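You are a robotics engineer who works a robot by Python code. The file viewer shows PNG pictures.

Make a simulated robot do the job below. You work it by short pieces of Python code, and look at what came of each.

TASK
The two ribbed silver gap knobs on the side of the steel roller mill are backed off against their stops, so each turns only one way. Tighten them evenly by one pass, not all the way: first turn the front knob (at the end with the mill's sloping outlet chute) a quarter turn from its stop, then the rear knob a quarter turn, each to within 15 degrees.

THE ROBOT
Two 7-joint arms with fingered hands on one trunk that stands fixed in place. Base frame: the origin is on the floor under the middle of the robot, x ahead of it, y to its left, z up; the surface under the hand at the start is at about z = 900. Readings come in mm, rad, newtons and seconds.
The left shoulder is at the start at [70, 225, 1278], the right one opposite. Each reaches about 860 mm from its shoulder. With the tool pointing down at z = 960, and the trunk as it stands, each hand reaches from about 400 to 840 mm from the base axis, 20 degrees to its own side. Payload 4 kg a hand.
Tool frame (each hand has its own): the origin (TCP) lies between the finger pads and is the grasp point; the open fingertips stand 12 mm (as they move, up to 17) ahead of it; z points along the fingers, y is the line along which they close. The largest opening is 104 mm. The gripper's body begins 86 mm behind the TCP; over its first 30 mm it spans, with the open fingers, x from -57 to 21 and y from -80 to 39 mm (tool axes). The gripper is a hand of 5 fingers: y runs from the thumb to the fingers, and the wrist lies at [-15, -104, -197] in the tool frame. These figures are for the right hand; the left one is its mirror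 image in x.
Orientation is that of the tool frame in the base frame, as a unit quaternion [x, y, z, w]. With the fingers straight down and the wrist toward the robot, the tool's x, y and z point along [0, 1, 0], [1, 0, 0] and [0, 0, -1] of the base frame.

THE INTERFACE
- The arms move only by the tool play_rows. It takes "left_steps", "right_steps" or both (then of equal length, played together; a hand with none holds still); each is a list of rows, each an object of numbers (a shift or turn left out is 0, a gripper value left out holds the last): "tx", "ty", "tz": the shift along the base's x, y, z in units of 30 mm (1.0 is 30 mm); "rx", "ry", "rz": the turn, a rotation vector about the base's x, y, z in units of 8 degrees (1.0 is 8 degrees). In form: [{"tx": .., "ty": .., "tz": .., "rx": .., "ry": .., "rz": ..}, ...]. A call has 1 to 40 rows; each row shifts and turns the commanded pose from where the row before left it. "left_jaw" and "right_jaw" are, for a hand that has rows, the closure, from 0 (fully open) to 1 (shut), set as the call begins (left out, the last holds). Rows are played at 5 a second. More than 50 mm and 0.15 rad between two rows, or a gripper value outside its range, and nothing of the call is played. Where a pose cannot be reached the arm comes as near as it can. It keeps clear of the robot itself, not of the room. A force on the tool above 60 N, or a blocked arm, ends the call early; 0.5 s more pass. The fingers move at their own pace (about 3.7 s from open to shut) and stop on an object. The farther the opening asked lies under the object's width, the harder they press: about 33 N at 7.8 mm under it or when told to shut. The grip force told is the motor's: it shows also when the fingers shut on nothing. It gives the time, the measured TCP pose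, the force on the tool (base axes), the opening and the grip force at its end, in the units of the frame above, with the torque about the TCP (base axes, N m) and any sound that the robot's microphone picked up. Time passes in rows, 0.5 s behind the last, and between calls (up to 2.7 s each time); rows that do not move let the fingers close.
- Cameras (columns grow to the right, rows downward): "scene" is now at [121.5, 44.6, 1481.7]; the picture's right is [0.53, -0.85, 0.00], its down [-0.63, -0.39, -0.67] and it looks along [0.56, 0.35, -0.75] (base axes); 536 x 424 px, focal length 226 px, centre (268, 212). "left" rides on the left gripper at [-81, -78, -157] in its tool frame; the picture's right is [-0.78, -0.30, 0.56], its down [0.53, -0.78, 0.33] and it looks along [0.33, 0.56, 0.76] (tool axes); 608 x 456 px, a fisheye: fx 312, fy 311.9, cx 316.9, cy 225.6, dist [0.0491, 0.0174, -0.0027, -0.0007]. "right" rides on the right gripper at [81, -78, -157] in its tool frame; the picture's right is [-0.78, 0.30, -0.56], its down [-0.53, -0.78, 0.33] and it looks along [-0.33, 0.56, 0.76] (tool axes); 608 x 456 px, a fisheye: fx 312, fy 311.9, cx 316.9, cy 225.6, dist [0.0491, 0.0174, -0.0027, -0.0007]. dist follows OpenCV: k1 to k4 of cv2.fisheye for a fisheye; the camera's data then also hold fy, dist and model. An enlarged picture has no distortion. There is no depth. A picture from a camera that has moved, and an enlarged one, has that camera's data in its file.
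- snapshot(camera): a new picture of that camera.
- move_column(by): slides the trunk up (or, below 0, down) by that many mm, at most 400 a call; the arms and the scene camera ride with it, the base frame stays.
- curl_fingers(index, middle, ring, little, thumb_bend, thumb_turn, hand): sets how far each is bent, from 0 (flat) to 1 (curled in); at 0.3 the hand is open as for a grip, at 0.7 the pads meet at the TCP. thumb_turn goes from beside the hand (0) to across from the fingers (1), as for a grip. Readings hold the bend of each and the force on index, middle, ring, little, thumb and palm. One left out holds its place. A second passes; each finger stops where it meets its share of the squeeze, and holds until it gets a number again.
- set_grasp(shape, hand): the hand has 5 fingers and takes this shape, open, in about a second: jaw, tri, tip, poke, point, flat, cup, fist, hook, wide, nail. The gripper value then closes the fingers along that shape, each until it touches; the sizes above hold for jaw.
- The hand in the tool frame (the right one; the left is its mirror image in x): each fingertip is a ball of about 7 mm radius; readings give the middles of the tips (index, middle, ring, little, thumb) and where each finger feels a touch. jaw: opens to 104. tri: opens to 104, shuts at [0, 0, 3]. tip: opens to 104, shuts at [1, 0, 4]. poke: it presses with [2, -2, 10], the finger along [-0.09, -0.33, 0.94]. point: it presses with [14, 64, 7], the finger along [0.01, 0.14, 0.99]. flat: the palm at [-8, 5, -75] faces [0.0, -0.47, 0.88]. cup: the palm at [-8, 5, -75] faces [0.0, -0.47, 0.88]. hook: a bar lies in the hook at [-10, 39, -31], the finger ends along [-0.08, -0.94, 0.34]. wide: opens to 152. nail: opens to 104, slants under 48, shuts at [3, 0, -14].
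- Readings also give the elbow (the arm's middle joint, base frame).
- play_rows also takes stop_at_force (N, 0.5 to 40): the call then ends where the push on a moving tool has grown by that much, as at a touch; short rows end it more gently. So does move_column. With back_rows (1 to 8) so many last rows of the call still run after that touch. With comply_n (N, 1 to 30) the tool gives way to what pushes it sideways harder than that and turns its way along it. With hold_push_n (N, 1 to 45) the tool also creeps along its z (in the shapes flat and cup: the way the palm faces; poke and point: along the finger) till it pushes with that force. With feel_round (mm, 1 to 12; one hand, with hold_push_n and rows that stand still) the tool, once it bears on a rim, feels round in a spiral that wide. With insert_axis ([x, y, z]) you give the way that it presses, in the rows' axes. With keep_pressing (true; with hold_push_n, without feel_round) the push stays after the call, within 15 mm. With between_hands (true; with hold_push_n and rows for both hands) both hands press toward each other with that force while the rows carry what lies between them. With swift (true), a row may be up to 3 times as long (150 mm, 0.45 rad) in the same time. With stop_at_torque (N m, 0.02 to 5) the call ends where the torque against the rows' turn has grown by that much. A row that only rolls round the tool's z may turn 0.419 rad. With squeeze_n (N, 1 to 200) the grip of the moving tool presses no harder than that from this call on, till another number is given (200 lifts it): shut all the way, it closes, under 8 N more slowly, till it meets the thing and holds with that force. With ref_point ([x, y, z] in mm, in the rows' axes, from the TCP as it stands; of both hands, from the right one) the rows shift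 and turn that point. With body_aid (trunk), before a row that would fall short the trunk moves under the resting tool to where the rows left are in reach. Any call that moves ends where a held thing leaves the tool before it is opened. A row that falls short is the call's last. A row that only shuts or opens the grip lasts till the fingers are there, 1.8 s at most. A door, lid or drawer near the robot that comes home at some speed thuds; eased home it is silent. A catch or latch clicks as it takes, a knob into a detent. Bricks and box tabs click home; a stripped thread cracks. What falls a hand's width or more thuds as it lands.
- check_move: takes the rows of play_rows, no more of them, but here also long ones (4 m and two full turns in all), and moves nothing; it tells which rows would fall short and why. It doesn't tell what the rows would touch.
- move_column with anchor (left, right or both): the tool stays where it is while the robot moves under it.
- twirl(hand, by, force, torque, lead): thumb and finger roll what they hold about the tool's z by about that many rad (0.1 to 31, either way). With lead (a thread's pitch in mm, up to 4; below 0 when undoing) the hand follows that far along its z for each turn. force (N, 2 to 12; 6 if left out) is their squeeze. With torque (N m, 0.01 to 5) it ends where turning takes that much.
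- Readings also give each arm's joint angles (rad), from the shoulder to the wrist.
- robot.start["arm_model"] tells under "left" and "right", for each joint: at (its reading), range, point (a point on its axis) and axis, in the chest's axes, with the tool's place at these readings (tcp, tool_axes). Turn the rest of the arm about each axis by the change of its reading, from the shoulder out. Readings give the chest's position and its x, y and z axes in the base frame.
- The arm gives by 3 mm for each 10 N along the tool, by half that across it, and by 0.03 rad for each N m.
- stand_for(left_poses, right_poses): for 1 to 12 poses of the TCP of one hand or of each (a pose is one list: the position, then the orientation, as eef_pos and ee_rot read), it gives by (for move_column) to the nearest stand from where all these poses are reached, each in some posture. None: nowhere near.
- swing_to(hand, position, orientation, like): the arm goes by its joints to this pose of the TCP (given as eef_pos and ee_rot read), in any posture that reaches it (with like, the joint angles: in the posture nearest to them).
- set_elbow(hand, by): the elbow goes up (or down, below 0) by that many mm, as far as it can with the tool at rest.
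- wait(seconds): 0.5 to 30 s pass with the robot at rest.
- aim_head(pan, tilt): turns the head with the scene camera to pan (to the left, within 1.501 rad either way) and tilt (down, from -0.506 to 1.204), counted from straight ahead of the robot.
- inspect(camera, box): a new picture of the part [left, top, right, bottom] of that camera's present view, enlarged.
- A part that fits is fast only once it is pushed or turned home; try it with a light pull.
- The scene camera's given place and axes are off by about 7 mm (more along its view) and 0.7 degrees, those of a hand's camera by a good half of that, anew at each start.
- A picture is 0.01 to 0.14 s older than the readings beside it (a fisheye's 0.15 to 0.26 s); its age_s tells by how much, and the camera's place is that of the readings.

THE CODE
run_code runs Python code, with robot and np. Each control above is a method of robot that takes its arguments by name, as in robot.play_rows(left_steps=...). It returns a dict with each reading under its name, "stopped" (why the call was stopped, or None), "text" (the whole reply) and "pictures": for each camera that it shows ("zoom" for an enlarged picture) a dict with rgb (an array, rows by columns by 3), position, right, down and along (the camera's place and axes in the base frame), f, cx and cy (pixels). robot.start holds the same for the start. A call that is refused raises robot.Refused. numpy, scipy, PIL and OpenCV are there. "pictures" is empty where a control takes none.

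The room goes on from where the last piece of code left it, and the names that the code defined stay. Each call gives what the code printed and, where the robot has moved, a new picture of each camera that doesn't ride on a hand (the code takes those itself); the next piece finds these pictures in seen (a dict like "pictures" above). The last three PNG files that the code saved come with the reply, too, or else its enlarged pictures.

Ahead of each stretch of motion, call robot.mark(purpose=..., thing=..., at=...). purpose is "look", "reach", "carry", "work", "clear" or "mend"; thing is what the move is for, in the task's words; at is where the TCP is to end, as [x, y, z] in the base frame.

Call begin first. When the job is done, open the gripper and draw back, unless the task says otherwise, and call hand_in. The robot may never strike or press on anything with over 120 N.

Request:
begin()

```text
The code runs in /workdir/runs/start0.
time_s: 0.0
left_eef_pos: [452.0, 410.5, 1168.4]
left_ee_rot: [0.707, 0.707, 0.0, 0.0]
left_ft_force: [0.1, -0.8, 0.7]
left_moment: [0.0, -0.01, 0.01]
left_grip_width: 103.5
left_gripper_force: 0.0
left_shape: jaw
left_bend: [0.3, 0.3, 0.3, 0.3, 0.3, 0.97]
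left_finger forces: [0.1, 0.0, 0.1, 0.1, 0.0, 0.0]
left_fingertips: [[-7.1, 58.5, 3.0], [11.6, 58.7, 4.2], [28.2, 60.0, 0.4], [42.6, 57.3, -18.4], [-0.6, -58.3, 2.5]]
left_joint angles: [0.513, 1.707, -0.298, 2.101, 1.468, -1.131, 0.543]
left_elbow: [68.9, 552.5, 1321.4]
right_eef_pos: [518.1, -41.3, 1221.0]
right_ee_rot: [0.707, 0.707, 0.0, 0.0]
right_ft_force: [0.0, 0.4, -0.9]
right_moment: [-0.02, -0.01, 0.02]
right_grip_width: 103.7
right_gripper_force: 0.0
right_shape: jaw
right_bend: [0.3, 0.3, 0.3, 0.3, 0.3, 0.97]
right_finger forces: [0.0, 0.1, 0.1, 0.1, 0.0, 0.0]
right_fingertips: [[6.1, 57.8, 2.5], [-10.8, 58.8, 4.1], [-27.6, 59.1, -1.1], [-42.5, 56.5, -19.1], [-0.1, -58.9, 1.2]]
right_joint angles: [1.78, 0.461, -1.361, 1.887, -1.941, 1.693, -1.778]
right_elbow: [365.9, -351.0, 1347.9]
trunk travel left (down, up): [-773.0, 167.0]
chest position: [-0.9, 0.3, 1278.7]
chest axes: [[1.0, 0.0, -0.0002], [0.0, 1.0, -0.0002], [0.0002, 0.0002, 1.0]]
head pan, tilt: [0.557, 0.843]
at 0 s; pictures: scene
```

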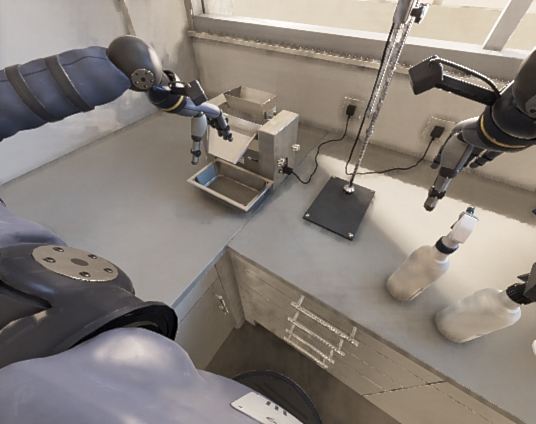

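```python
from PIL import Image
import json
print(robot.start.keys())
print(robot.start['arm_model'])
s=robot.start['pictures']['scene']
print({k:v for k,v in s.items() if k!='rgb'})
z=robot.inspect(camera='scene',box=[180,70,340,220])
print(z['text'])
Image.fromarray(z['pictures']['zoom']['rgb']).save('z0.png')
for c in ['left','right']:
    p=robot.snapshot(camera=c)
    print({k:v for k,v in p['pictures'][c].items() if k!='rgb'})
    Image.fromarray(p['pictures'][c]['rgb']).save(c+'0.png')
```

```text
dict_keys(['stopped', 'text', 'time_s', 'left_eef_pos', 'left_ee_rot', 'left_ft_force', 'left_moment', 'left_grip_width', 'left_gripper_force', 'left_shape', 'left_bend', 'left_finger forces', 'left_fingertips', 'left_joint angles', 'left_elbow', 'right_eef_pos', 'right_ee_rot', 'right_ft_force', 'right_moment', 'right_grip_width', 'right_gripper_force', 'right_shape', 'right_bend', 'right_finger forces', 'right_fingertips', 'right_joint angles', 'right_elbow', 'trunk travel left (down, up)', 'chest position', 'chest axes', 'head pan, tilt', 'pictures', 'arm_model'])
{'left': {'at': [0.51382, 1.70746, -0.29828, 2.10138, 1.46765, -1.13115, 0.5421], 'range': [[-1.15192, 2.96706], [-0.40143, 2.56563], [-2.56563, 2.56563], [0.03491, 2.51327], [-2.86234, 2.86234], [-2.00713, 2.00713], [-3.00197, 3.00197]], 'point': [[69.8, 154.8, 0.1], [69.8, 224.8, 0.1], [63.2, 322.9, 11.9], [67.2, 552.5, 43.6], [162.8, 523.7, 60.4], [347.3, 425.3, 87.1], [380.4, 425.3, 43.2]], 'axis': [[0.0, -1.0, -0.0002], [0.8708, -0.0001, 0.4917], [0.0669, -0.9907, -0.1187], [0.2097, 0.1303, -0.9691], [-0.8753, 0.4668, -0.1266], [-0.4119, -0.8567, -0.3106], [-0.6019, -0.0001, 0.7986]], 'slides': [False, False, False, False, False, False, False], 'tcp': [451.7, 410.4, -110.1], 'tool_axes': [[-0.0001, 1.0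, 0.0001], [1.0, 0.0001, 0.0001], [0.0001, 0.0001, -1.0]]}, 'right': {'at': [1.77954, 0.46094, -1.36171, 1.8874, -1.94063, 1.69279, -1.77884], 'range': [[-1.15192, 2.96706], [-0.40143, 2.56563], [-2.56563, 2.56563], [0.03491, 2.51327], [-2.86234, 2.86234], [-2.00713, 2.00713], [-3.00197, 3.00197]], 'point': [[69.8, -155.2, 0.1], [69.8, -225.2, 0.0], [156.5, -269.2, 18.4], [366.6, -354.5, 67.2], [394.6, -261.1, 94.5], [413.7, -56.4, 141.1], [446.8, -56.4, 97.1]], 'axis': [[0.0, -1.0, -0.0002], [0.2074, 0.0001, -0.9782], [0.8761, -0.4448, 0.1857], [-0.2932, -0.1861, 0.9378], [0.0907, 0.971, 0.221], [-0.7814, 0.207, -0.5887], [0.6017, 0.0002, -0.7987]], 'slides': [False, False, False, False, False, False, False], 'tcp': [518.2, -41.4, -56.2], 'tool_axes': [[0.0003, 1.0, 0.0004], [1.0, -0.0003, -0.0001], [-0.0001, 0.0004, -1.0]]}}
{'position': array([ 121.5,   44.6, 1481.7]), 'right': array([ 0.5282, -0.8491,  0.    ]), 'down': array([-0.634 , -0.3944, -0.6652]), 'along': array([ 0.5648,  0.3513, -0.7467]), 'f': 226.1, 'cx': 268.0, 'cy': 212.0, 'age_s': 0.034}
2.83 times; it has an f, cx and cy of its own
{'position': array([ 374.1,  328.4, 1325.4]), 'right': array([-0.2968, -0.7766, -0.5557]), 'down': array([-0.7773,  0.5345, -0.3319]), 'along': array([ 0.5548,  0.3335, -0.7622]), 'f': 312.0, 'cx': 316.9, 'cy': 225.6, 'fy': 311.9, 'dist': array([ 0.0491,  0.0174, -0.0027, -0.0007]), 'model': 'fisheye', 'age_s': 0.23}
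{'position': array([ 441. ,   41.2, 1378.9]), 'right': array([ 0.2956, -0.7766,  0.5563]), 'down': array([-0.7766, -0.5345, -0.3336]), 'along': array([ 0.5564, -0.3334, -0.7611]), 'f': 312.0, 'cx': 316.9, 'cy': 225.6, 'fy': 311.9, 'dist': array([ 0.0491,  0.0174, -0.0027, -0.0007]), 'model': 'fisheye', 'age_s': 0.193}
at 0 s; pictures: z0.png, left0.png, right0.png
```

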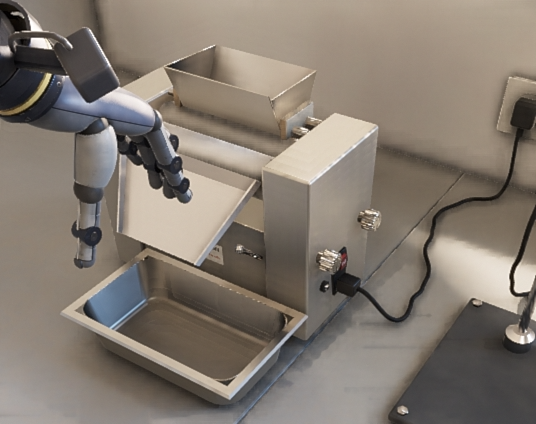

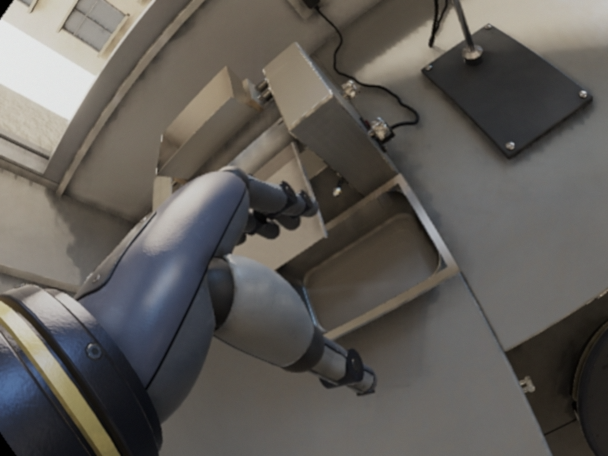

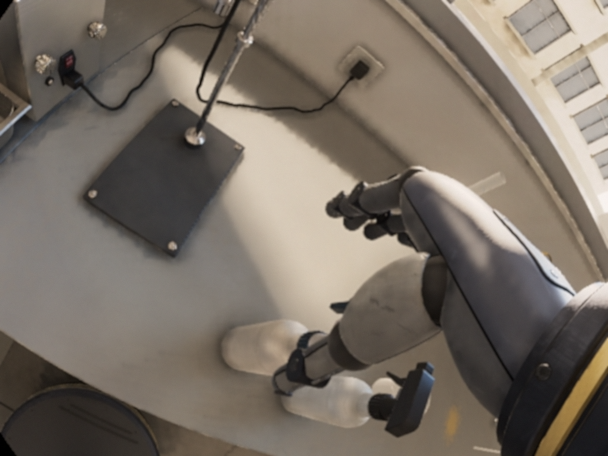

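```python
Z={}
def zoom(cam,box,name):
    z=robot.inspect(camera=cam,box=box)
    p=z['pictures']['zoom']
    Z[name]=p
    Image.fromarray(p['rgb']).save(name+'.png')
    print(name,z['text'],p['rgb'].shape,{k:v for k,v in p.items() if k!='rgb'})
    return p
zoom('scene',[260,130,320,180],'s1')
zoom('left',[325,65,425,155],'l1')
zoom('right',[20,10,120,95],'r1')
```

```text
s1 8.48 times; it has an f, cx and cy of its own (424, 536, 3) {'position': array([ 121.5,   44.6, 1481.7]), 'right': array([ 0.5282, -0.8491,  0.    ]), 'down': array([-0.634 , -0.3944, -0.6652]), 'along': array([ 0.5648,  0.3513, -0.7467]), 'f': 1917.6, 'cx': 81.4, 'cy': 695.4, 'age_s': 0.034}
l1 5.38 times; it has an f, cx and cy of its own (608, 608, 3) {'position': array([ 374.1,  328.4, 1325.4]), 'right': array([-0.2968, -0.7766, -0.5557]), 'down': array([-0.7773,  0.5345, -0.3319]), 'along': array([ 0.5548,  0.3335, -0.7622]), 'f': 1678.0, 'cx': -44.4, 'cy': 981.2, 'age_s': 0.23}
r1 2.42 times; it has an f, cx and cy of its own (608, 608, 3) {'position': array([ 441. ,   41.2, 1378.9]), 'right': array([ 0.2956, -0.7766,  0.5563]), 'down': array([-0.7766, -0.5345, -0.3336]), 'along': array([ 0.5564, -0.3334, -0.7611]), 'f': 754.8, 'cx': 1175.7, 'cy': 919.2, 'age_s': 0.193}
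at 0 s; pictures: s1.png, l1.png, r1.png
```

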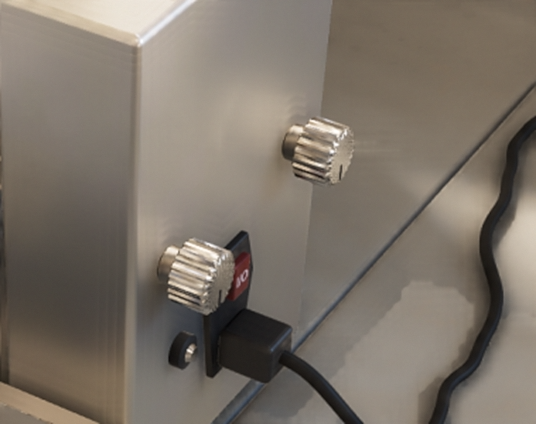

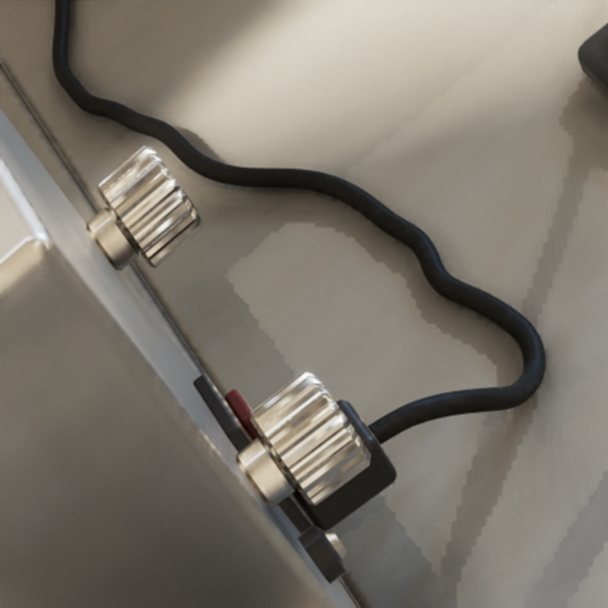

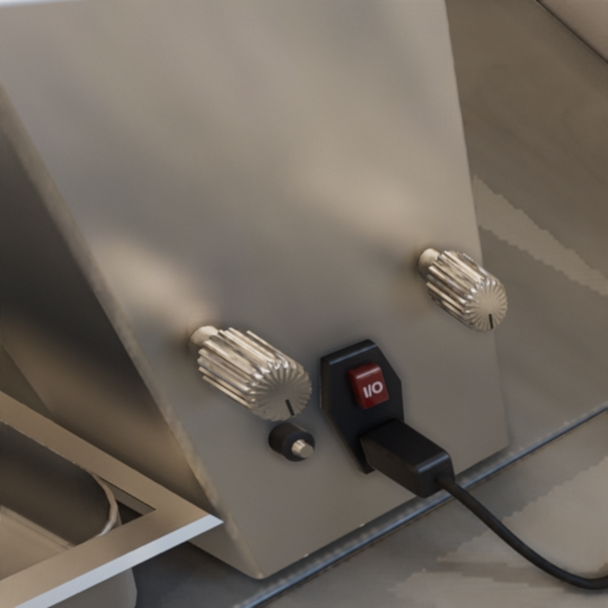

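```python
def ray(p,u,v):
    d=np.array(p['along'])+np.array(p['right'])*(u-p['cx'])/p['f']+np.array(p['down'])*(v-p['cy'])/p.get('fy',p['f'])
    return np.array(p['position'],float),d/np.linalg.norm(d)
def tri(obs):
    A=np.zeros((3,3));b=np.zeros(3);R=[]
    for n,u,v in obs:
        o,d=ray(Z[n],u,v);M=np.eye(3)-np.outer(d,d);A+=M;b+=M@o;R.append((o,M))
    x=np.linalg.solve(A,b)
    return x,[round(float(np.linalg.norm(M@(x-o))),1) for o,M in R]
def proj(p,X):
    d=np.array(X)-p['position']
    return np.array([p['cx']+p['f']*(d@p['right'])/(d@p['along']),p['cy']+p['f']*(d@p['down'])/(d@p['along'])])
def onz(n,u,v,z):
    o,d=ray(Z[n],u,v);return o+d*(z-o[2])/d[2]
np.set_printoptions(precision=3,suppress=True)
print('front',tri([('s1',219,283),('r1',281,390),('l1',339,416)]))
print('rear',tri([('s1',342,156),('r1',487,304),('l1',174,185)]))
print('front',tri([('r1',281,390),('l1',339,416)]))
print('rear',tri([('r1',487,304),('l1',174,185)]))
print('btn',tri([('s1',191,352),('r1',305,451),('l1',340,544)]))
print('plug',tri([('s1',283,357),('r1',441,478),('l1',375,433)]))
print('corner top',tri([('s1',138,42),('l1',45,243)]))
print('bottom corners',onz('r1',259,579,900),onz('r1',511,444,900))
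zoom('scene',[274,153,292,171],'s2')
zoom('scene',[287,139,305,157],'s3')
zoom('scene',[240,60,440,260],'s4')
```

```text
front (array([ 656.754,  318.368, 1038.316]), [4.8, 0.8, 4.5])
rear (array([ 755.96 ,  317.881, 1039.133]), [6.0, 1.1, 4.9])
front (array([ 657.572,  319.827, 1033.471]), [1.7, 1.7])
rear (array([ 756.414,  319.688, 1034.828]), [1.6, 1.6])
btn (array([668.058, 334.101, 990.284]), [5.5, 1.9, 4.9])
plug (array([706.18 , 311.41 , 973.144]), [4.6, 0.8, 4.3])
corner top (array([ 635.913,  344.505, 1139.758]), [5.1, 5.1])
bottom corners [644.799 357.901 900.   ] [802.145 357.257 900.   ]
s2 16.00 times; it has an f, cx and cy of its own (424, 536, 3) {'position': array([ 121.5,   44.6, 1481.7]), 'right': array([ 0.528, -0.849,  0.   ]), 'down': array([-0.634, -0.394, -0.665]), 'along': array([ 0.565,  0.351, -0.747]), 'f': 3618.2, 'cx': 28.0, 'cy': 1012.0, 'age_s': 0.034}
s3 16.00 times; it has an f, cx and cy of its own (424, 536, 3) {'position': array([ 121.5,   44.6, 1481.7]), 'right': array([ 0.528, -0.849,  0.   ]), 'down': array([-0.634, -0.394, -0.665]), 'along': array([ 0.565,  0.351, -0.747]), 'f': 3618.2, 'cx': -180.0, 'cy': 1236.0, 'age_s': 0.034}
s4 2.12 times; it has an f, cx and cy of its own (424, 536, 3) {'position': array([ 121.5,   44.6, 1481.7]), 'right': array([ 0.528, -0.849,  0.   ]), 'down': array([-0.634, -0.394, -0.665]), 'along': array([ 0.565,  0.351, -0.747]), 'f': 479.4, 'cx': 115.4, 'cy': 322.2, 'age_s': 0.034}
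at 0 s; pictures: s2.png, s3.png, s4.png
```

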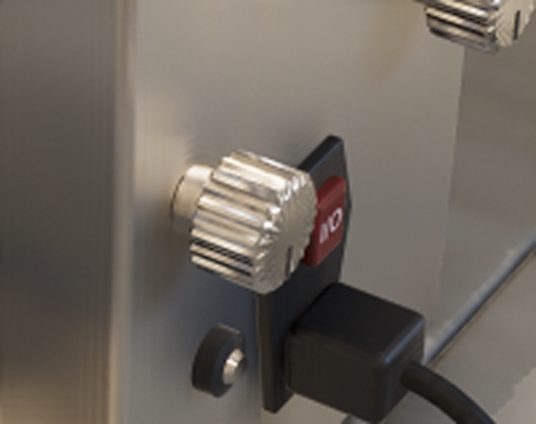

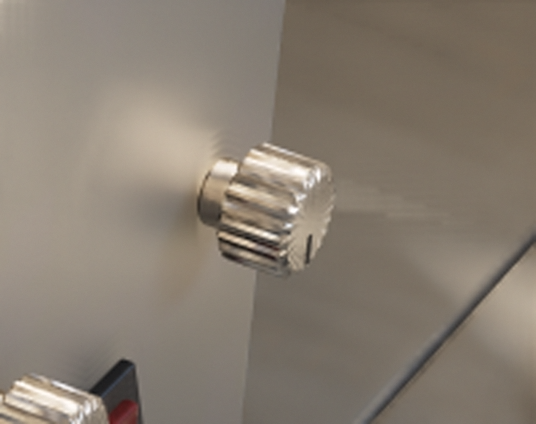

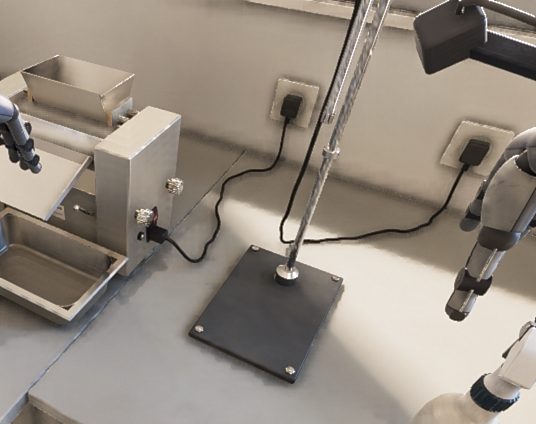

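```python
zoom('left',[400,0,608,180],'l2')
zoom('right',[70,0,330,270],'r2')
zoom('scene',[300,0,536,200],'s5')
```

```text
l2 1.55 times; it has an f, cx and cy of its own (608, 608, 3) {'position': array([ 374.1,  328.4, 1325.4]), 'right': array([-0.297, -0.777, -0.556]), 'down': array([-0.777,  0.534, -0.332]), 'along': array([ 0.555,  0.334, -0.762]), 'f': 482.1, 'cx': -132.0, 'cy': 626.8, 'age_s': 0.23}
r2 1.57 times; it has an f, cx and cy of its own (608, 608, 3) {'position': array([ 441. ,   41.2, 1378.9]), 'right': array([ 0.296, -0.777,  0.556]), 'down': array([-0.777, -0.534, -0.334]), 'along': array([ 0.556, -0.333, -0.761]), 'f': 489.7, 'cx': 577.9, 'cy': 522.7, 'age_s': 0.193}
s5 2.12 times; it has an f, cx and cy of its own (424, 536, 3) {'position': array([ 121.5,   44.6, 1481.7]), 'right': array([ 0.528, -0.849,  0.   ]), 'down': array([-0.634, -0.394, -0.665]), 'along': array([ 0.565,  0.351, -0.747]), 'f': 479.4, 'cx': -32.2, 'cy': 449.4, 'age_s': 0.034}
at 0 s; pictures: l2.png, r2.png, s5.png
```

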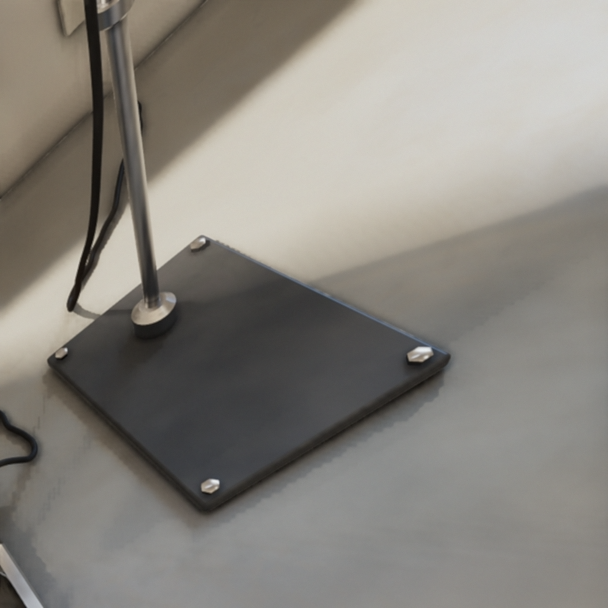

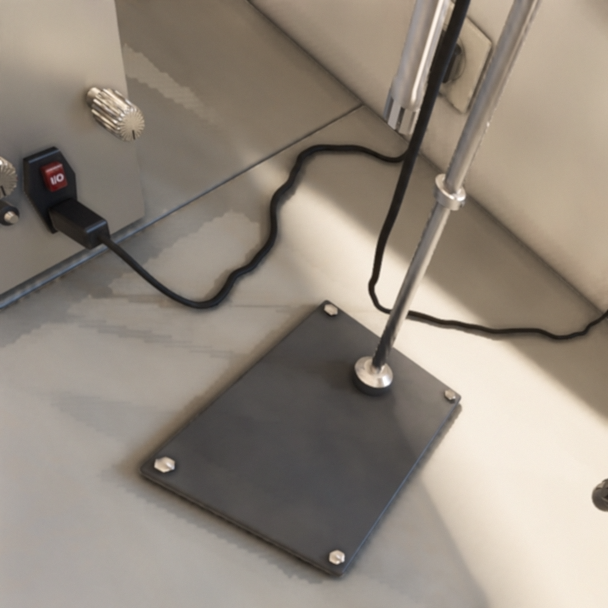

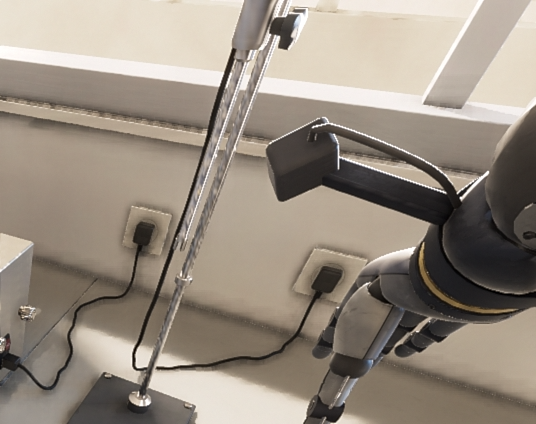

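```python
print('pole base',tri([('l2',153,305),('r2',378,368),('s5',141,396)]))
print('collar',tri([('l2',112,8),('r2',450,192),('s5',184,280)]))
print('probe tip',tri([('r2',400,128),('s5',180,248)]))
for a,b,c in [((210,486),(164,464),(199,329)),((420,354),(337,557),(291,370)),((198,243),(450,396),(336,279)),((61,353),(331,310),(256,248))]:
    print('screw',tri([('l2',*a),('r2',*b),('s4',*c)]))
Z['s0']=s
print('bottle1 base',onz('s0',402,288,900),'bottle2',onz('s0',452,327,900))
print('cord',onz('r2',205,305,903),onz('r2',275,220,903),onz('r2',310,150,903))
print('counter corner',onz('s0',228,247,900),onz('s0',500,408,900),onz('s0',175,305,900))
zoom('scene',[370,0,450,130],'s6')
zoom('right',[200,0,290,70],'r3')
zoom('right',[200,280,460,456],'r4')
```

```text
pole base (array([773.383, 115.427, 946.065]), [5.1, 1.3, 3.9])
collar (array([ 775.217,  115.651, 1152.304]), [3.2, 2.2, 4.1])
probe tip (array([ 637.393,  111.71 , 1253.747]), [2.0, 2.0])
screw (array([590.701, 187.926, 930.279]), [3.2, 1.3, 2.5])
screw (array([591.734,  45.798, 928.768]), [2.8, 0.9, 2.0])
screw (array([817.043,  43.749, 926.587]), [1.7, 1.9, 3.2])
screw (array([815.986, 186.16 , 929.182]), [3.8, 1.4, 5.1])
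bottle1 base [ 520.012 -125.958  900.   ] bottle2 [ 481.863 -245.06   900.   ]
cord [751.658 268.764 903.   ] [892.875 293.898 903.   ] [1019.054  333.382  903.   ]
counter corner [377.007 346.149 900.   ] [ 366.421 -334.243  900.   ] [170.964 351.512 900.   ]
s6 3.26 times; it has an f, cx and cy of its own (424, 536, 3) {'position': array([ 121.5,   44.6, 1481.7]), 'right': array([ 0.528, -0.849,  0.   ]), 'down': array([-0.634, -0.394, -0.665]), 'along': array([ 0.565,  0.351, -0.747]), 'f': 737.6, 'cx': -195.1, 'cy': 691.4, 'age_s': 0.034}
r3 5.30 times; it has an f, cx and cy of its own (608, 608, 3) {'position': array([ 441. ,   41.2, 1378.9]), 'right': array([ 0.296, -0.777,  0.556]), 'down': array([-0.777, -0.534, -0.334]), 'along': array([ 0.556, -0.333, -0.761]), 'f': 1653.6, 'cx': 761.5, 'cy': 1483.6, 'age_s': 0.193}
r4 1.86 times; it has an f, cx and cy of its own (608, 608, 3) {'position': array([ 441. ,   41.2, 1378.9]), 'right': array([ 0.296, -0.777,  0.556]), 'down': array([-0.777, -0.534, -0.334]), 'along': array([ 0.556, -0.333, -0.761]), 'f': 581.1, 'cx': 269.6, 'cy': -19.8, 'age_s': 0.193}
at 0 s; pictures: s6.png, r3.png, r4.png
```

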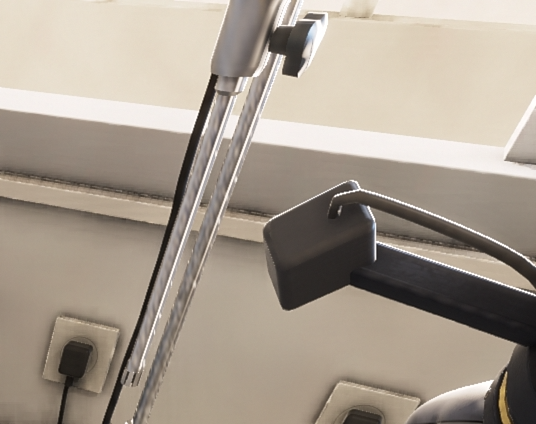

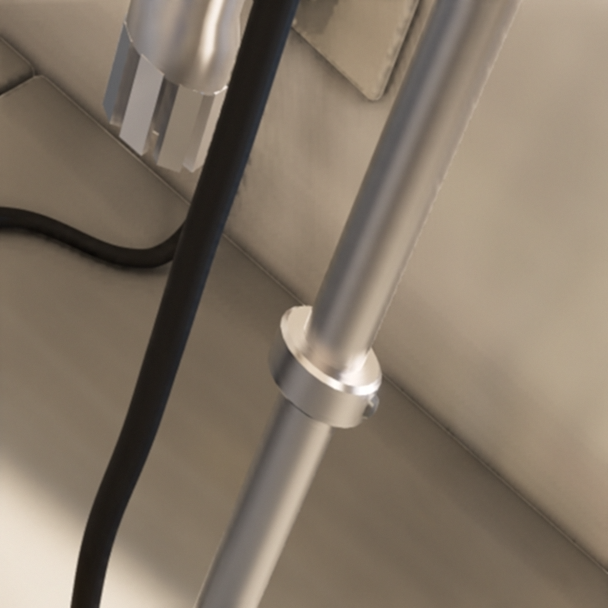

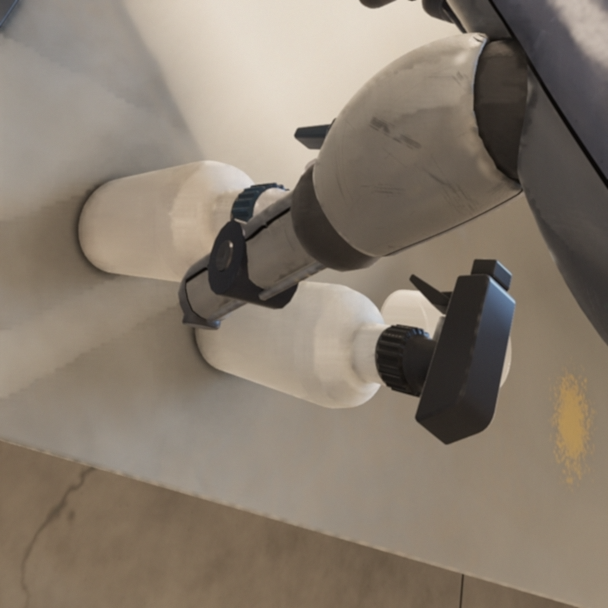

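```python
from scipy.spatial.transform import Rotation as Rot
def Rth(th):
    t=np.radians(th)
    return np.array([[np.sin(t),0,np.cos(t)],[np.cos(t),0,-np.sin(t)],[0,1,0]]).T
for th in [10,20,30,40]:
    q=Rot.from_matrix(Rth(th)).as_quat().tolist()
    r=robot.stand_for(left_poses=[[657,285,1035]+q,[657,324,1035]+q,[756,295,1035]+q,[756,324,1035]+q])
    print(th,r['text'])
q=Rot.from_matrix(Rth(0)).as_quat().tolist()
print(robot.stand_for(right_poses=[[756,324,1035]+q])['text'])
print('collar b1',tri([('s0',447,246),('r4',262,208)]))
zoom('scene',[380,150,536,350],'s7')
zoom('scene',[170,70,310,220],'s8')
```

```text
10 by: -200.0
20 by: -200.0
30 by: None
40 by: None
by: None
collar b1 (array([ 517.587, -123.979, 1102.892]), [1.4, 1.4])
s7 2.12 times; it has an f, cx and cy of its own (424, 536, 3) {'position': array([ 121.5,   44.6, 1481.7]), 'right': array([ 0.528, -0.849,  0.   ]), 'down': array([-0.634, -0.394, -0.665]), 'along': array([ 0.565,  0.351, -0.747]), 'f': 479.4, 'cx': -32.2, 'cy': 131.4, 'age_s': 0.034}
s8 2.83 times; it has an f, cx and cy of its own (424, 536, 3) {'position': array([ 121.5,   44.6, 1481.7]), 'right': array([ 0.528, -0.849,  0.   ]), 'down': array([-0.634, -0.394, -0.665]), 'along': array([ 0.565,  0.351, -0.747]), 'f': 639.2, 'cx': 347.1, 'cy': 401.4, 'age_s': 0.034}
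at 0 s; pictures: scene, s7.png, s8.png
```

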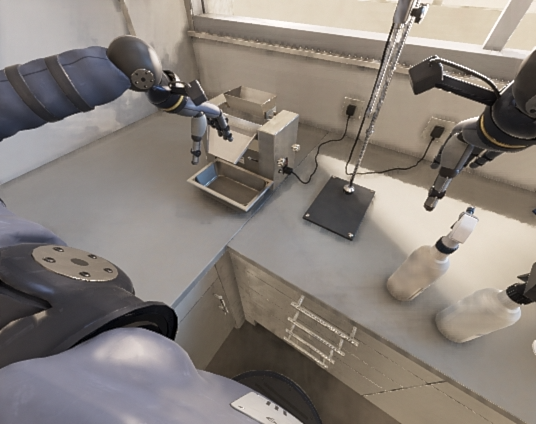

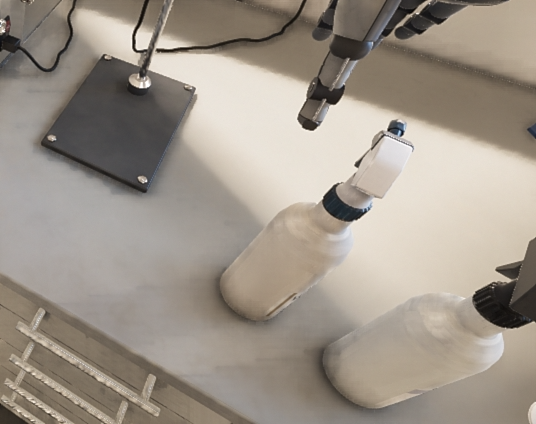

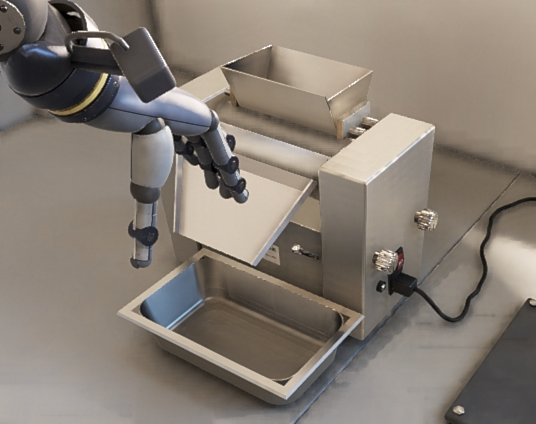

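```python
AM=robot.start['arm_model']
def fk(side,q,chest=np.array([-0.9,0.3,1278.7])):
    m=AM[side];R=np.eye(3);t=np.zeros(3);pts=[];axs=[]
    for i in range(7):
        p=np.array(m['point'][i]);a=np.array(m['axis'][i]);a=a/np.linalg.norm(a)
        pts.append(R@p+t+chest);axs.append(R@a)
        Ri=Rot.from_rotvec(a*(q[i]-m['at'][i])).as_matrix()
        t=R@(p-Ri@p)+t;R=R@Ri
    return R@np.array(m['tcp'])+t+chest,R@np.array(m['tool_axes']).T,np.array(pts),np.array(axs)
q0=np.array(AM['left']['at'])
for e in [0.035,0.1,0.2,0.3,0.4,0.5,0.6,0.7,0.8,0.9,1.0]:
    q=q0.copy();q[3]=e
    _,_,P,_=fk('left',q);print(e,np.linalg.norm(P[5]-P[1]))
T,R,P,A=fk('left',q0);print(R.T@(P[5]-T),R.T@(P[6]-T),R.T@A[6])
for th in [0,10,15,20,25,30,40]:
    W=np.array([756,324,1035])+Rth(th)@np.array([15,-104,-197]);C=np.array([756,324,1035])+Rth(th)@np.array([-81,-78,-157])
    print(th,W,C,[round(np.linalg.norm(W-np.array([69,225,1278.7+d]))) for d in [0,-50,-100,-150,-200]])
# bottle head: intersect with plane y=-124
for u,v in [(385,160),(398,125),(362,190)]:
    o,d=ray(Z['s7'],u,v);print(o+d*(-124-o[1])/d[1], o+d*(518-o[0])/d[0])
def rows_between(p0,R0,p1,R1,n):
    dp=(np.array(p1,float)-p0)/n/30;rv=Rot.from_matrix(R1@R0.T).as_rotvec()/n/np.radians(8)
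    return [dict(tx=dp[0],ty=dp[1],tz=dp[2],rx=rv[0],ry=rv[1],rz=rv[2]) for _ in range(n)]
p0=np.array(robot.start['left_eef_pos']);R0=Rot.from_quat(robot.start['left_ee_rot']).as_matrix()
rows=rows_between(p0,R0,[657,280,1035],Rth(20),16)+rows_between(np.array([657,280,1035]),Rth(20),[657,324,1035],Rth(20),2)+rows_between(np.array([657,324,1035]),Rth(20),[756,324,1035],Rth(20),10)
print(robot.check_move(left_steps=rows))
```

```text
0.035 640.6251774210326
0.1 641.2242370854792
0.2 640.8247321099753
0.3 638.8250460149052
0.4 635.2301915714205
0.5 630.0491807506697
0.6 623.2950029552405
0.7 614.9845937020168
0.8 605.1387939025641
0.9 593.7822999419438
1.0 580.9436048214261
[  14.93  -104.379 -197.209] [  14.922  -71.283 -153.306] [ 0.    -0.602 -0.799]
0 [ 652.  127. 1050.] [678. 167. 954.] [634, 618, 605, 596, 592]
10 [ 656.185  127.    1067.832] [665.119 167.    968.775] [632, 617, 606, 598, 595]
15 [ 659.426  127.    1076.406] [659.693 167.    976.948] [632, 618, 607, 601, 599]
20 [ 663.402  127.    1084.665] [655.    167.    985.562] [633, 619, 610, 604, 602]
25 [ 668.083  127.    1092.547] [651.076 167.    994.553] [635, 622, 613, 608, 607]
30 [ 673.433  127.    1099.99 ] [ 647.95   167.    1003.852] [638, 626, 617, 613, 613]
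40 [ 685.973  127.    1113.341] [ 644.183  167.    1023.088] [646, 635, 628, 625, 626]
[ 526.081 -124.    1159.237] [ 518.    -120.632 1165.678]
[ 557.046 -124.    1174.846] [ 518.    -108.885 1202.355]
[ 514.779 -124.    1128.37 ] [ 518.    -125.381 1125.476]
{'stopped': None, 'text': 'every row is in reach\nleft fingertips at the last pose, as now bent (base frame): [[808.0, 326.0, 1010.0], [815.0, 327.0, 1025.0], [822.0, 323.0, 1041.0], [824.0, 304.0, 1056.0], [700.0, 325.0, 1055.0]]', 'every row is in reach': '', 'left fingertips at the last pose, as now bent (base frame)': [[808.0, 326.0, 1010.0], [815.0, 327.0, 1025.0], [822.0, 323.0, 1041.0], [824.0, 304.0, 1056.0], [700.0, 325.0, 1055.0]], 'pictures': {}}
at 0 s; pictures: scene
```

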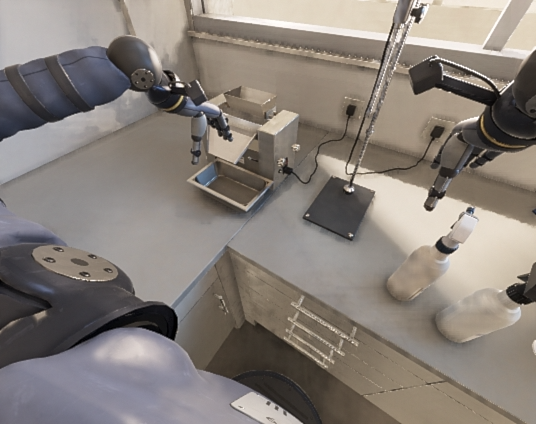

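```python
for th in [15,20,25]:
  for x in [756,760,764,768,775,785]:
    rows=rows_between(p0,R0,[657,280,1035],Rth(th),16)+rows_between(np.array([657,280,1035]),Rth(th),[657,324,1035],Rth(th),2)+rows_between(np.array([657,324,1035]),Rth(th),[x,324,1033],Rth(th),10)
    print(th,x,robot.check_move(left_steps=rows)['text'].split('\nleft fingertips')[0])
```

```text
15 756 every row is in reach
15 760 every row is in reach
15 764 every row is in reach
15 768 every row is in reach
15 775 left hand would fall short: row 28 (row 28: joint 4 at its end (1 is at the shoulder); short by 7.0 mm and 0.0 rad; the last pose is in reach with the trunk moved by -50.0 mm; with body_aid the robot looks for a place from which the rows are in reach)
15 785 left hand would fall short: row 27, 28 (row 27: the arm is stretched; short by 4.0 mm and 0.0 rad; the last pose is in reach with the trunk moved by -100.0 mm; with body_aid the robot looks for a place from which the rows are in reach)
20 756 every row is in reach
20 760 every row is in reach
20 764 every row is in reach
20 768 every row is in reach
20 775 left hand would fall short: row 28 (row 28: joint 4 at its end (1 is at the shoulder); short by 8.0 mm and 0.0 rad; the last pose is in reach with the trunk moved by -50.0 mm; with body_aid the robot looks for a place from which the rows are in reach)
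20 785 left hand would fall short: row 27, 28 (row 27: the arm is stretched; short by 5.0 mm and 0.0 rad; the last pose is in reach with the trunk moved by -100.0 mm; with body_aid the robot looks for a place from which the rows are in reach)
25 756 every row is in reach
25 760 every row is in reach
25 764 every row is in reach
25 768 left hand would fall short: row 28 (row 28: the arm is stretched; short by 4.0 mm and 0.0 rad; the last pose is in reach with the trunk moved by -50.0 mm; with body_aid the robot looks for a place from which the rows are in reach)
25 775 left hand would fall short: row 28 (row 28: the arm is stretched; short by 11.0 mm and 0.0 rad; the last pose is in reach with the trunk moved by -50.0 mm; with body_aid the robot looks for a place from which the rows are in reach)
25 785 left hand would fall short: row 27, 28 (row 27: the arm is stretched; short by 8.0 mm and 0.0 rad; the last pose is in reach with the trunk moved by -100.0 mm; with body_aid the robot looks for a place from which the rows are in reach)
at 0 s; pictures: scene
```

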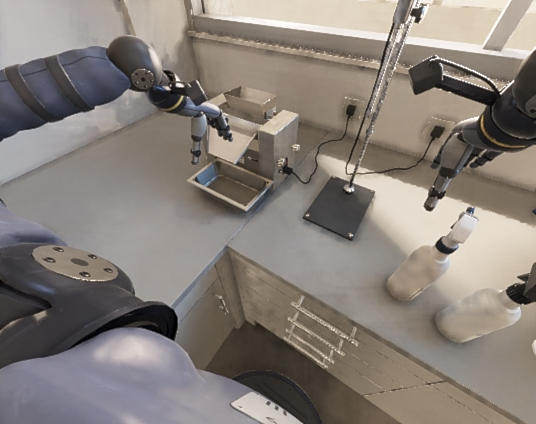

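```python
zoom('left',[280,150,470,340],'l3')
import cv2
def fish_ray(p,u,v):
    K=np.array([[p['f'],0,p['cx']],[0,p['fy'],p['cy']],[0,0,1]])
    x,y=cv2.fisheye.undistortPoints(np.array([[[u,v]]],float),K,np.array(p['dist']))[0,0]
    return x,y
PL=robot.snapshot(camera='left')['pictures']['left']
def fz(p,name,u,v):
    x,y=fish_ray(p,u,v);z=Z[name];return (name,z['cx']+z['f']*x,z['cy']+z['f']*y)
print('chute corner',tri([('s8',255,265),fz(PL,'l3',327,236)]))
print('tray front right',tri([('s8',287,401),fz(PL,'l3',459,270)]))
print('tray back right',tri([('s8',364,316),fz(PL,'l3',400,174)]))
print('housing rear top',tri([('s8',435,126),fz(PL,'l3',296,42)]))
```

```text
l3 2.89 times; it has an f, cx and cy of its own (608, 608, 3) {'position': array([ 374.1,  328.4, 1325.4]), 'right': array([-0.297, -0.777, -0.556]), 'down': array([-0.777,  0.534, -0.332]), 'along': array([ 0.555,  0.334, -0.762]), 'f': 900.7, 'cx': 112.3, 'cy': 238.5, 'age_s': 0.23}
chute corner (array([ 553.518,  436.41 , 1058.448]), [4.4, 4.4])
tray front right (array([470.537, 339.153, 973.822]), [2.0, 2.0])
tray back right (array([626.21 , 338.717, 975.533]), [4.6, 4.6])
housing rear top (array([ 797.089,  345.17 , 1134.556]), [5.2, 5.2])
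at 0 s; pictures: l3.png
```

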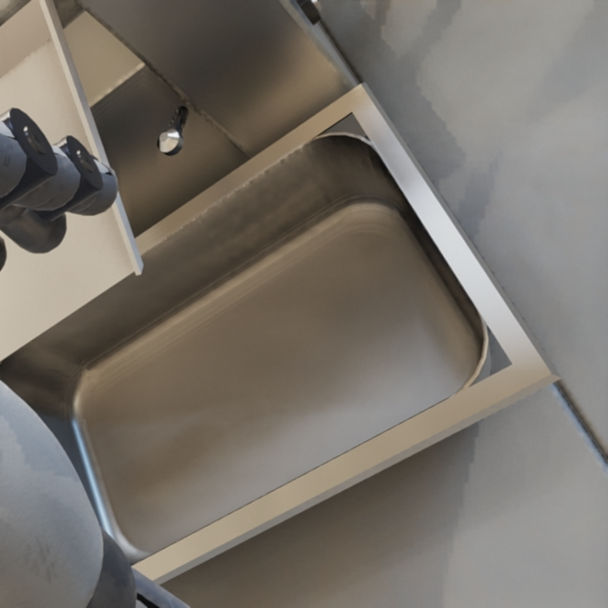

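```python
robot.mark(purpose='reach',thing='front gap knob',at=[657,324,1035])
r=robot.set_grasp(shape='tip',hand='left')
print(r['left_fingertips'],r['left_bend'],r['left_grip_width'])
r=robot.move_column(by=-70,anchor='right')
print(r['text'])
```

```text
[[-1.2, 57.9, 2.7], [8.8, -4.2, -42.0], [24.5, -6.9, -50.2], [36.0, -10.1, -54.5], [-0.6, -58.3, 2.5]] [0.31, 0.9, 0.92, 0.92, 0.3, 0.97] 103.4
time_s: 2.5
left_eef_pos: [451.9, 411.1, 1098.0]
left_ee_rot: [0.707, 0.707, 0.0, 0.0]
left_ft_force: [-0.3, 0.4, 0.0]
left_moment: [0.0, 0.0, 0.04]
left_grip_width: 104.0
left_gripper_force: 0.1
left_shape: tip
left_bend: [0.3, 0.93, 0.95, 0.96, 0.3, 0.97]
left_finger forces: [0.0, 0.1, 0.0, 0.1, 0.0, 0.1]
left_fingertips: [[0.6, 57.6, 1.9], [8.8, -3.7, -46.3], [25.6, -7.4, -55.1], [36.2, -10.1, -61.7], [0.2, -59.8, 2.0]]
left_joint angles: [0.52, 1.707, -0.302, 2.101, 1.468, -1.133, 0.543]
left_elbow: [66.9, 552.2, 1251.4]
right_eef_pos: [518.2, -40.4, 1223.2]
right_ee_rot: [0.707, 0.707, 0.0, 0.0]
right_ft_force: [-0.3, -0.1, -0.1]
right_moment: [-0.01, -0.04, 0.01]
right_grip_width: 103.7
right_gripper_force: 0.1
right_shape: jaw
right_bend: [0.3, 0.3, 0.3, 0.3, 0.3, 0.97]
right_finger forces: [0.0, 0.0, 0.1, 0.0, 0.0, 0.0]
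right_fingertips: [[6.1, 57.8, 2.5], [-10.8, 58.8, 4.1], [-27.6, 59.1, -1.1], [-42.5, 56.5, -19.1], [-0.1, -58.9, 1.2]]
right_joint angles: [1.894, 0.422, -1.285, 1.766, -1.836, 1.768, -1.866]
right_elbow: [360.6, -341.3, 1311.3]
trunk travel left (down, up): [-703.0, 237.0]
chest position: [0.5, 0.2, 1208.3]
chest axes: [[1.0, 0.0, -0.0001], [0.0, 1.0, -0.0001], [0.0001, 0.0001, 1.0]]
head pan, tilt: [0.557, 0.843]
at 3 s; pictures: scene
```

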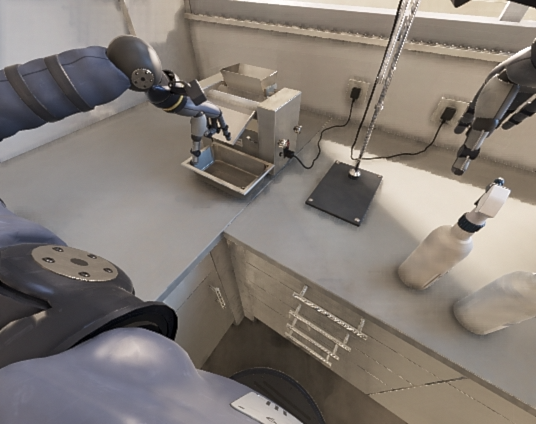

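```python
def pose(r,side='left'):
    return np.array(r[side+'_eef_pos'],float),Rot.from_quat(r[side+'_ee_rot']).as_matrix()
def rows_from(Ps,Rs):
    rows=[]
    for i in range(1,len(Ps)):
        dp=(Ps[i]-Ps[i-1])/30;rv=Rot.from_matrix(Rs[i]@Rs[i-1].T).as_rotvec()/np.radians(8)
        rows.append({k:float(v) for k,v in zip(['tx','ty','tz','rx','ry','rz'],[*dp,*rv])})
    return rows
def bez(C,Ra,Rb,n,ease=0.6):
    C=np.array(C,float);t=np.linspace(0,1,n+1);s=(1-ease)*t+ease*(3*t**2-2*t**3)
    Ps=[(1-u)**3*C[0]+3*u*(1-u)**2*C[1]+3*u*u*(1-u)*C[2]+u**3*C[3] for u in s]
    rv=Rot.from_matrix(Rb@Ra.T).as_rotvec()
    Rs=[Rot.from_rotvec(rv*u).as_matrix()@Ra for u in s]
    return Ps,Rs
zoom('left',[290,0,420,130],'l4')
pa,Ra=pose(r)
Ps,Rs=bez([pa,[500,310,1085],[625,245,1040],[657,280,1035]],Ra,Rth(20),18)
for P,R in zip(Ps,Rs):
    print(P.round(),(P+R@[15,-104,-197]).round(),(P+R@[-81,-78,-157]).round(),(P+R@[0,65,10]).round())
rows=rows_from(Ps,Rs)
print(max(np.linalg.norm([a['rx'],a['ry'],a['rz']])*np.radians(8) for a in rows))
print(robot.check_move(left_steps=rows)['text'])
```

```text
l4 3.45 times; it has an f, cx and cy of its own (608, 608, 3) {'position': array([ 374.6,  328. , 1254.9]), 'right': array([-0.297, -0.776, -0.557]), 'down': array([-0.777,  0.535, -0.331]), 'along': array([ 0.555,  0.334, -0.762]), 'f': 1077.5, 'cx': 141.8, 'cy': 947.7, 'age_s': 0.207}
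[ 452.  411. 1098.] [ 348.  426. 1295.] [ 374.  330. 1255.] [ 517.  411. 1088.]
[ 456.  403. 1097.] [ 354.  410. 1295.] [ 379.  316. 1251.] [ 521.  403. 1086.]
[ 462.  392. 1095.] [ 362.  389. 1294.] [ 385.  297. 1245.] [ 527.  392. 1084.]
[ 471.  379. 1093.] [ 373.  363. 1293.] [ 394.  274. 1236.] [ 535.  379. 1081.]
[ 481.  364. 1089.] [ 386.  333. 1289.] [ 405.  249. 1225.] [ 546.  364. 1076.]
[ 494.  349. 1085.] [ 401.  301. 1282.] [ 418.  223. 1211.] [ 558.  349. 1071.]
[ 509.  334. 1080.] [ 418.  268. 1274.] [ 433.  197. 1194.] [ 573.  335. 1065.]
[ 525.  319. 1075.] [ 437.  235. 1262.] [ 449.  173. 1175.] [ 589.  320. 1059.]
[ 543.  306. 1069.] [ 456.  203. 1247.] [ 465.  151. 1154.] [ 606.  308. 1052.]
[ 560.  295. 1064.] [ 475.  174. 1231.] [ 481.  132. 1132.] [ 624.  297. 1045.]
[ 578.  285. 1058.] [ 493.  148. 1212.] [ 497.  118. 1109.] [ 641.  288. 1039.]
[ 595.  278. 1052.] [ 510.  126. 1193.] [ 511.  107. 1087.] [ 657.  282. 1032.]
[ 610.  273. 1048.] [ 525.  109. 1173.] [ 524.  101. 1066.] [ 672.  278. 1027.]
[ 623.  271. 1044.] [ 537.   96. 1153.] [ 534.  100. 1046.] [ 685.  277. 1022.]
[ 634.  271. 1040.] [ 547.   88. 1135.] [ 542.  101. 1029.] [ 696.  278. 1019.]
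[ 643.  272. 1038.] [ 554.   83. 1118.] [ 548.  106. 1014.] [ 705.  280. 1016.]
[ 650.  274. 1036.] [ 559.   82. 1104.] [ 552.  111. 1001.] [ 711.  283. 1014.]
[ 654.  277. 1036.] [ 563.   82. 1093.] [555. 118. 992.] [ 715.  287. 1013.]
[ 657.  280. 1035.] [ 564.   83. 1085.] [556. 123. 986.] [ 718.  290. 1013.]
0.11529508348266447
every row is in reach
left fingertips at the last pose, as now bent (base frame): [[712.0, 282.0, 1015.0], [656.0, 233.0, 1045.0], [659.0, 225.0, 1061.0], [661.0, 218.0, 1072.0], [601.0, 282.0, 1055.0]]
at 3 s; pictures: scene, l4.png
```

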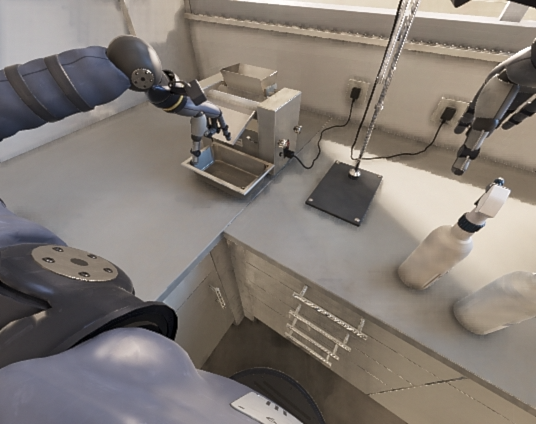

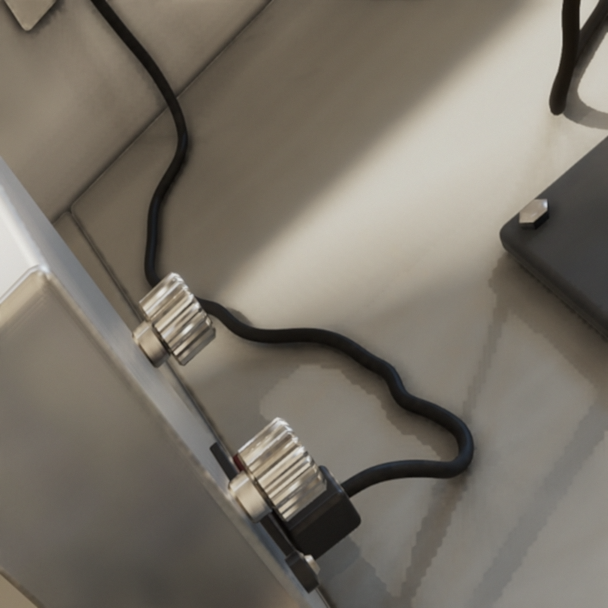

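```python
TH=25
Ps,Rs=bez([pa,[500,310,1085],[625,245,1040],[657,282,1035]],Ra,Rth(TH),18)
r=robot.play_rows(left_steps=rows_from(Ps,Rs),left_jaw=0.55)
print(r['text'])
def snap(cam,name):
    p=robot.snapshot(camera=cam)['pictures'][cam];Z[name]=p;Image.fromarray(p['rgb']).save(name+'.png');return p
def fproj(p,X):
    d=np.array(X,float)-p['position'];c=np.array([d@p['right'],d@p['down'],d@p['along']])
    if 'dist' not in p: return proj(p,X)
    K=np.array([[p['f'],0,p['cx']],[0,p['fy'],p['cy']],[0,0,1]])
    return cv2.fisheye.distortPoints(np.array([[c[:2]/c[2]]]),K,np.array(p['dist']))[0,0]
def zoom_at(cam,X,h,name):
    p=robot.snapshot(camera=cam)['pictures'][cam];u,v=fproj(p,X)
    return zoom(cam,[int(u-h),int(v-h),int(u+h),int(v+h)],name)
snap('left','l5')
zoom_at('left',[657,319,1035],40,'l6')
zoom_at('scene',[657,300,1035],35,'s9')
```

```text
time_s: 6.7
left_eef_pos: [657.2, 282.1, 1035.6]
left_ee_rot: [0.597, 0.38, 0.381, -0.595]
left_ft_force: [-0.1, 0.5, 0.1]
left_moment: [0.01, -0.01, -0.01]
left_grip_width: 44.6
left_gripper_force: 0.1
left_shape: tip
left_bend: [0.52, 0.93, 0.95, 0.96, 0.53, 1.0]
left_finger forces: [0.1, 0.0, 0.0, 0.1, 0.0, 0.1]
left_fingertips: [[0.2, 30.3, 3.9], [8.8, -3.7, -46.3], [25.6, -7.4, -55.1], [36.3, -7.9, -61.1], [-0.2, -31.6, 3.1]]
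left_joint angles: [1.424, 0.365, -1.703, 1.325, 0.255, -1.868, -0.044]
left_elbow: [382.0, 324.7, 1160.4]
right_eef_pos: [517.9, -42.1, 1222.1]
right_ee_rot: [0.707, 0.707, 0.0, 0.0]
right_ft_force: [-0.5, -0.1, 0.4]
right_moment: [0.01, -0.02, -0.02]
right_grip_width: 103.7
right_gripper_force: 0.1
right_shape: jaw
right_bend: [0.3, 0.3, 0.3, 0.3, 0.3, 0.97]
right_finger forces: [0.0, 0.1, 0.0, 0.0, 0.0, 0.0]
right_fingertips: [[6.1, 57.8, 2.5], [-10.8, 58.8, 4.1], [-27.6, 59.1, -1.1], [-42.5, 56.5, -19.1], [-0.1, -58.9, 1.2]]
right_joint angles: [1.89, 0.422, -1.286, 1.766, -1.838, 1.766, -1.866]
right_elbow: [360.6, -341.2, 1311.2]
left joints allow a turn about the tool's z of: [1.222, -1.92]
trunk travel left (down, up): [-703.0, 237.0]
chest position: [0.6, -0.0, 1208.5]
chest axes: [[1.0, 0.0, -0.0001], [0.0, 1.0, 0.0], [0.0001, 0.0, 1.0]]
head pan, tilt: [0.557, 0.843]
l6 7.12 times; it has an f, cx and cy of its own (608, 608, 3) {'position': array([552.3, 125.5, 994. ]), 'right': array([-0.595,  0.559, -0.578]), 'down': array([-0.476,  0.334,  0.814]), 'along': array([0.648, 0.759, 0.067]), 'f': 2220.0, 'cx': 70.8, 'cy': -195.6, 'age_s': 0.224}
s9 6.06 times; it has an f, cx and cy of its own (424, 536, 3) {'position': array([ 121.5,   44.4, 1411.9]), 'right': array([ 0.528, -0.849, -0.   ]), 'down': array([-0.634, -0.394, -0.665]), 'along': array([ 0.565,  0.351, -0.747]), 'f': 1369.7, 'cx': 134.7, 'cy': 599.7, 'age_s': 0.028}
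at 7 s; pictures: scene, l5.png, l6.png, s9.png
```

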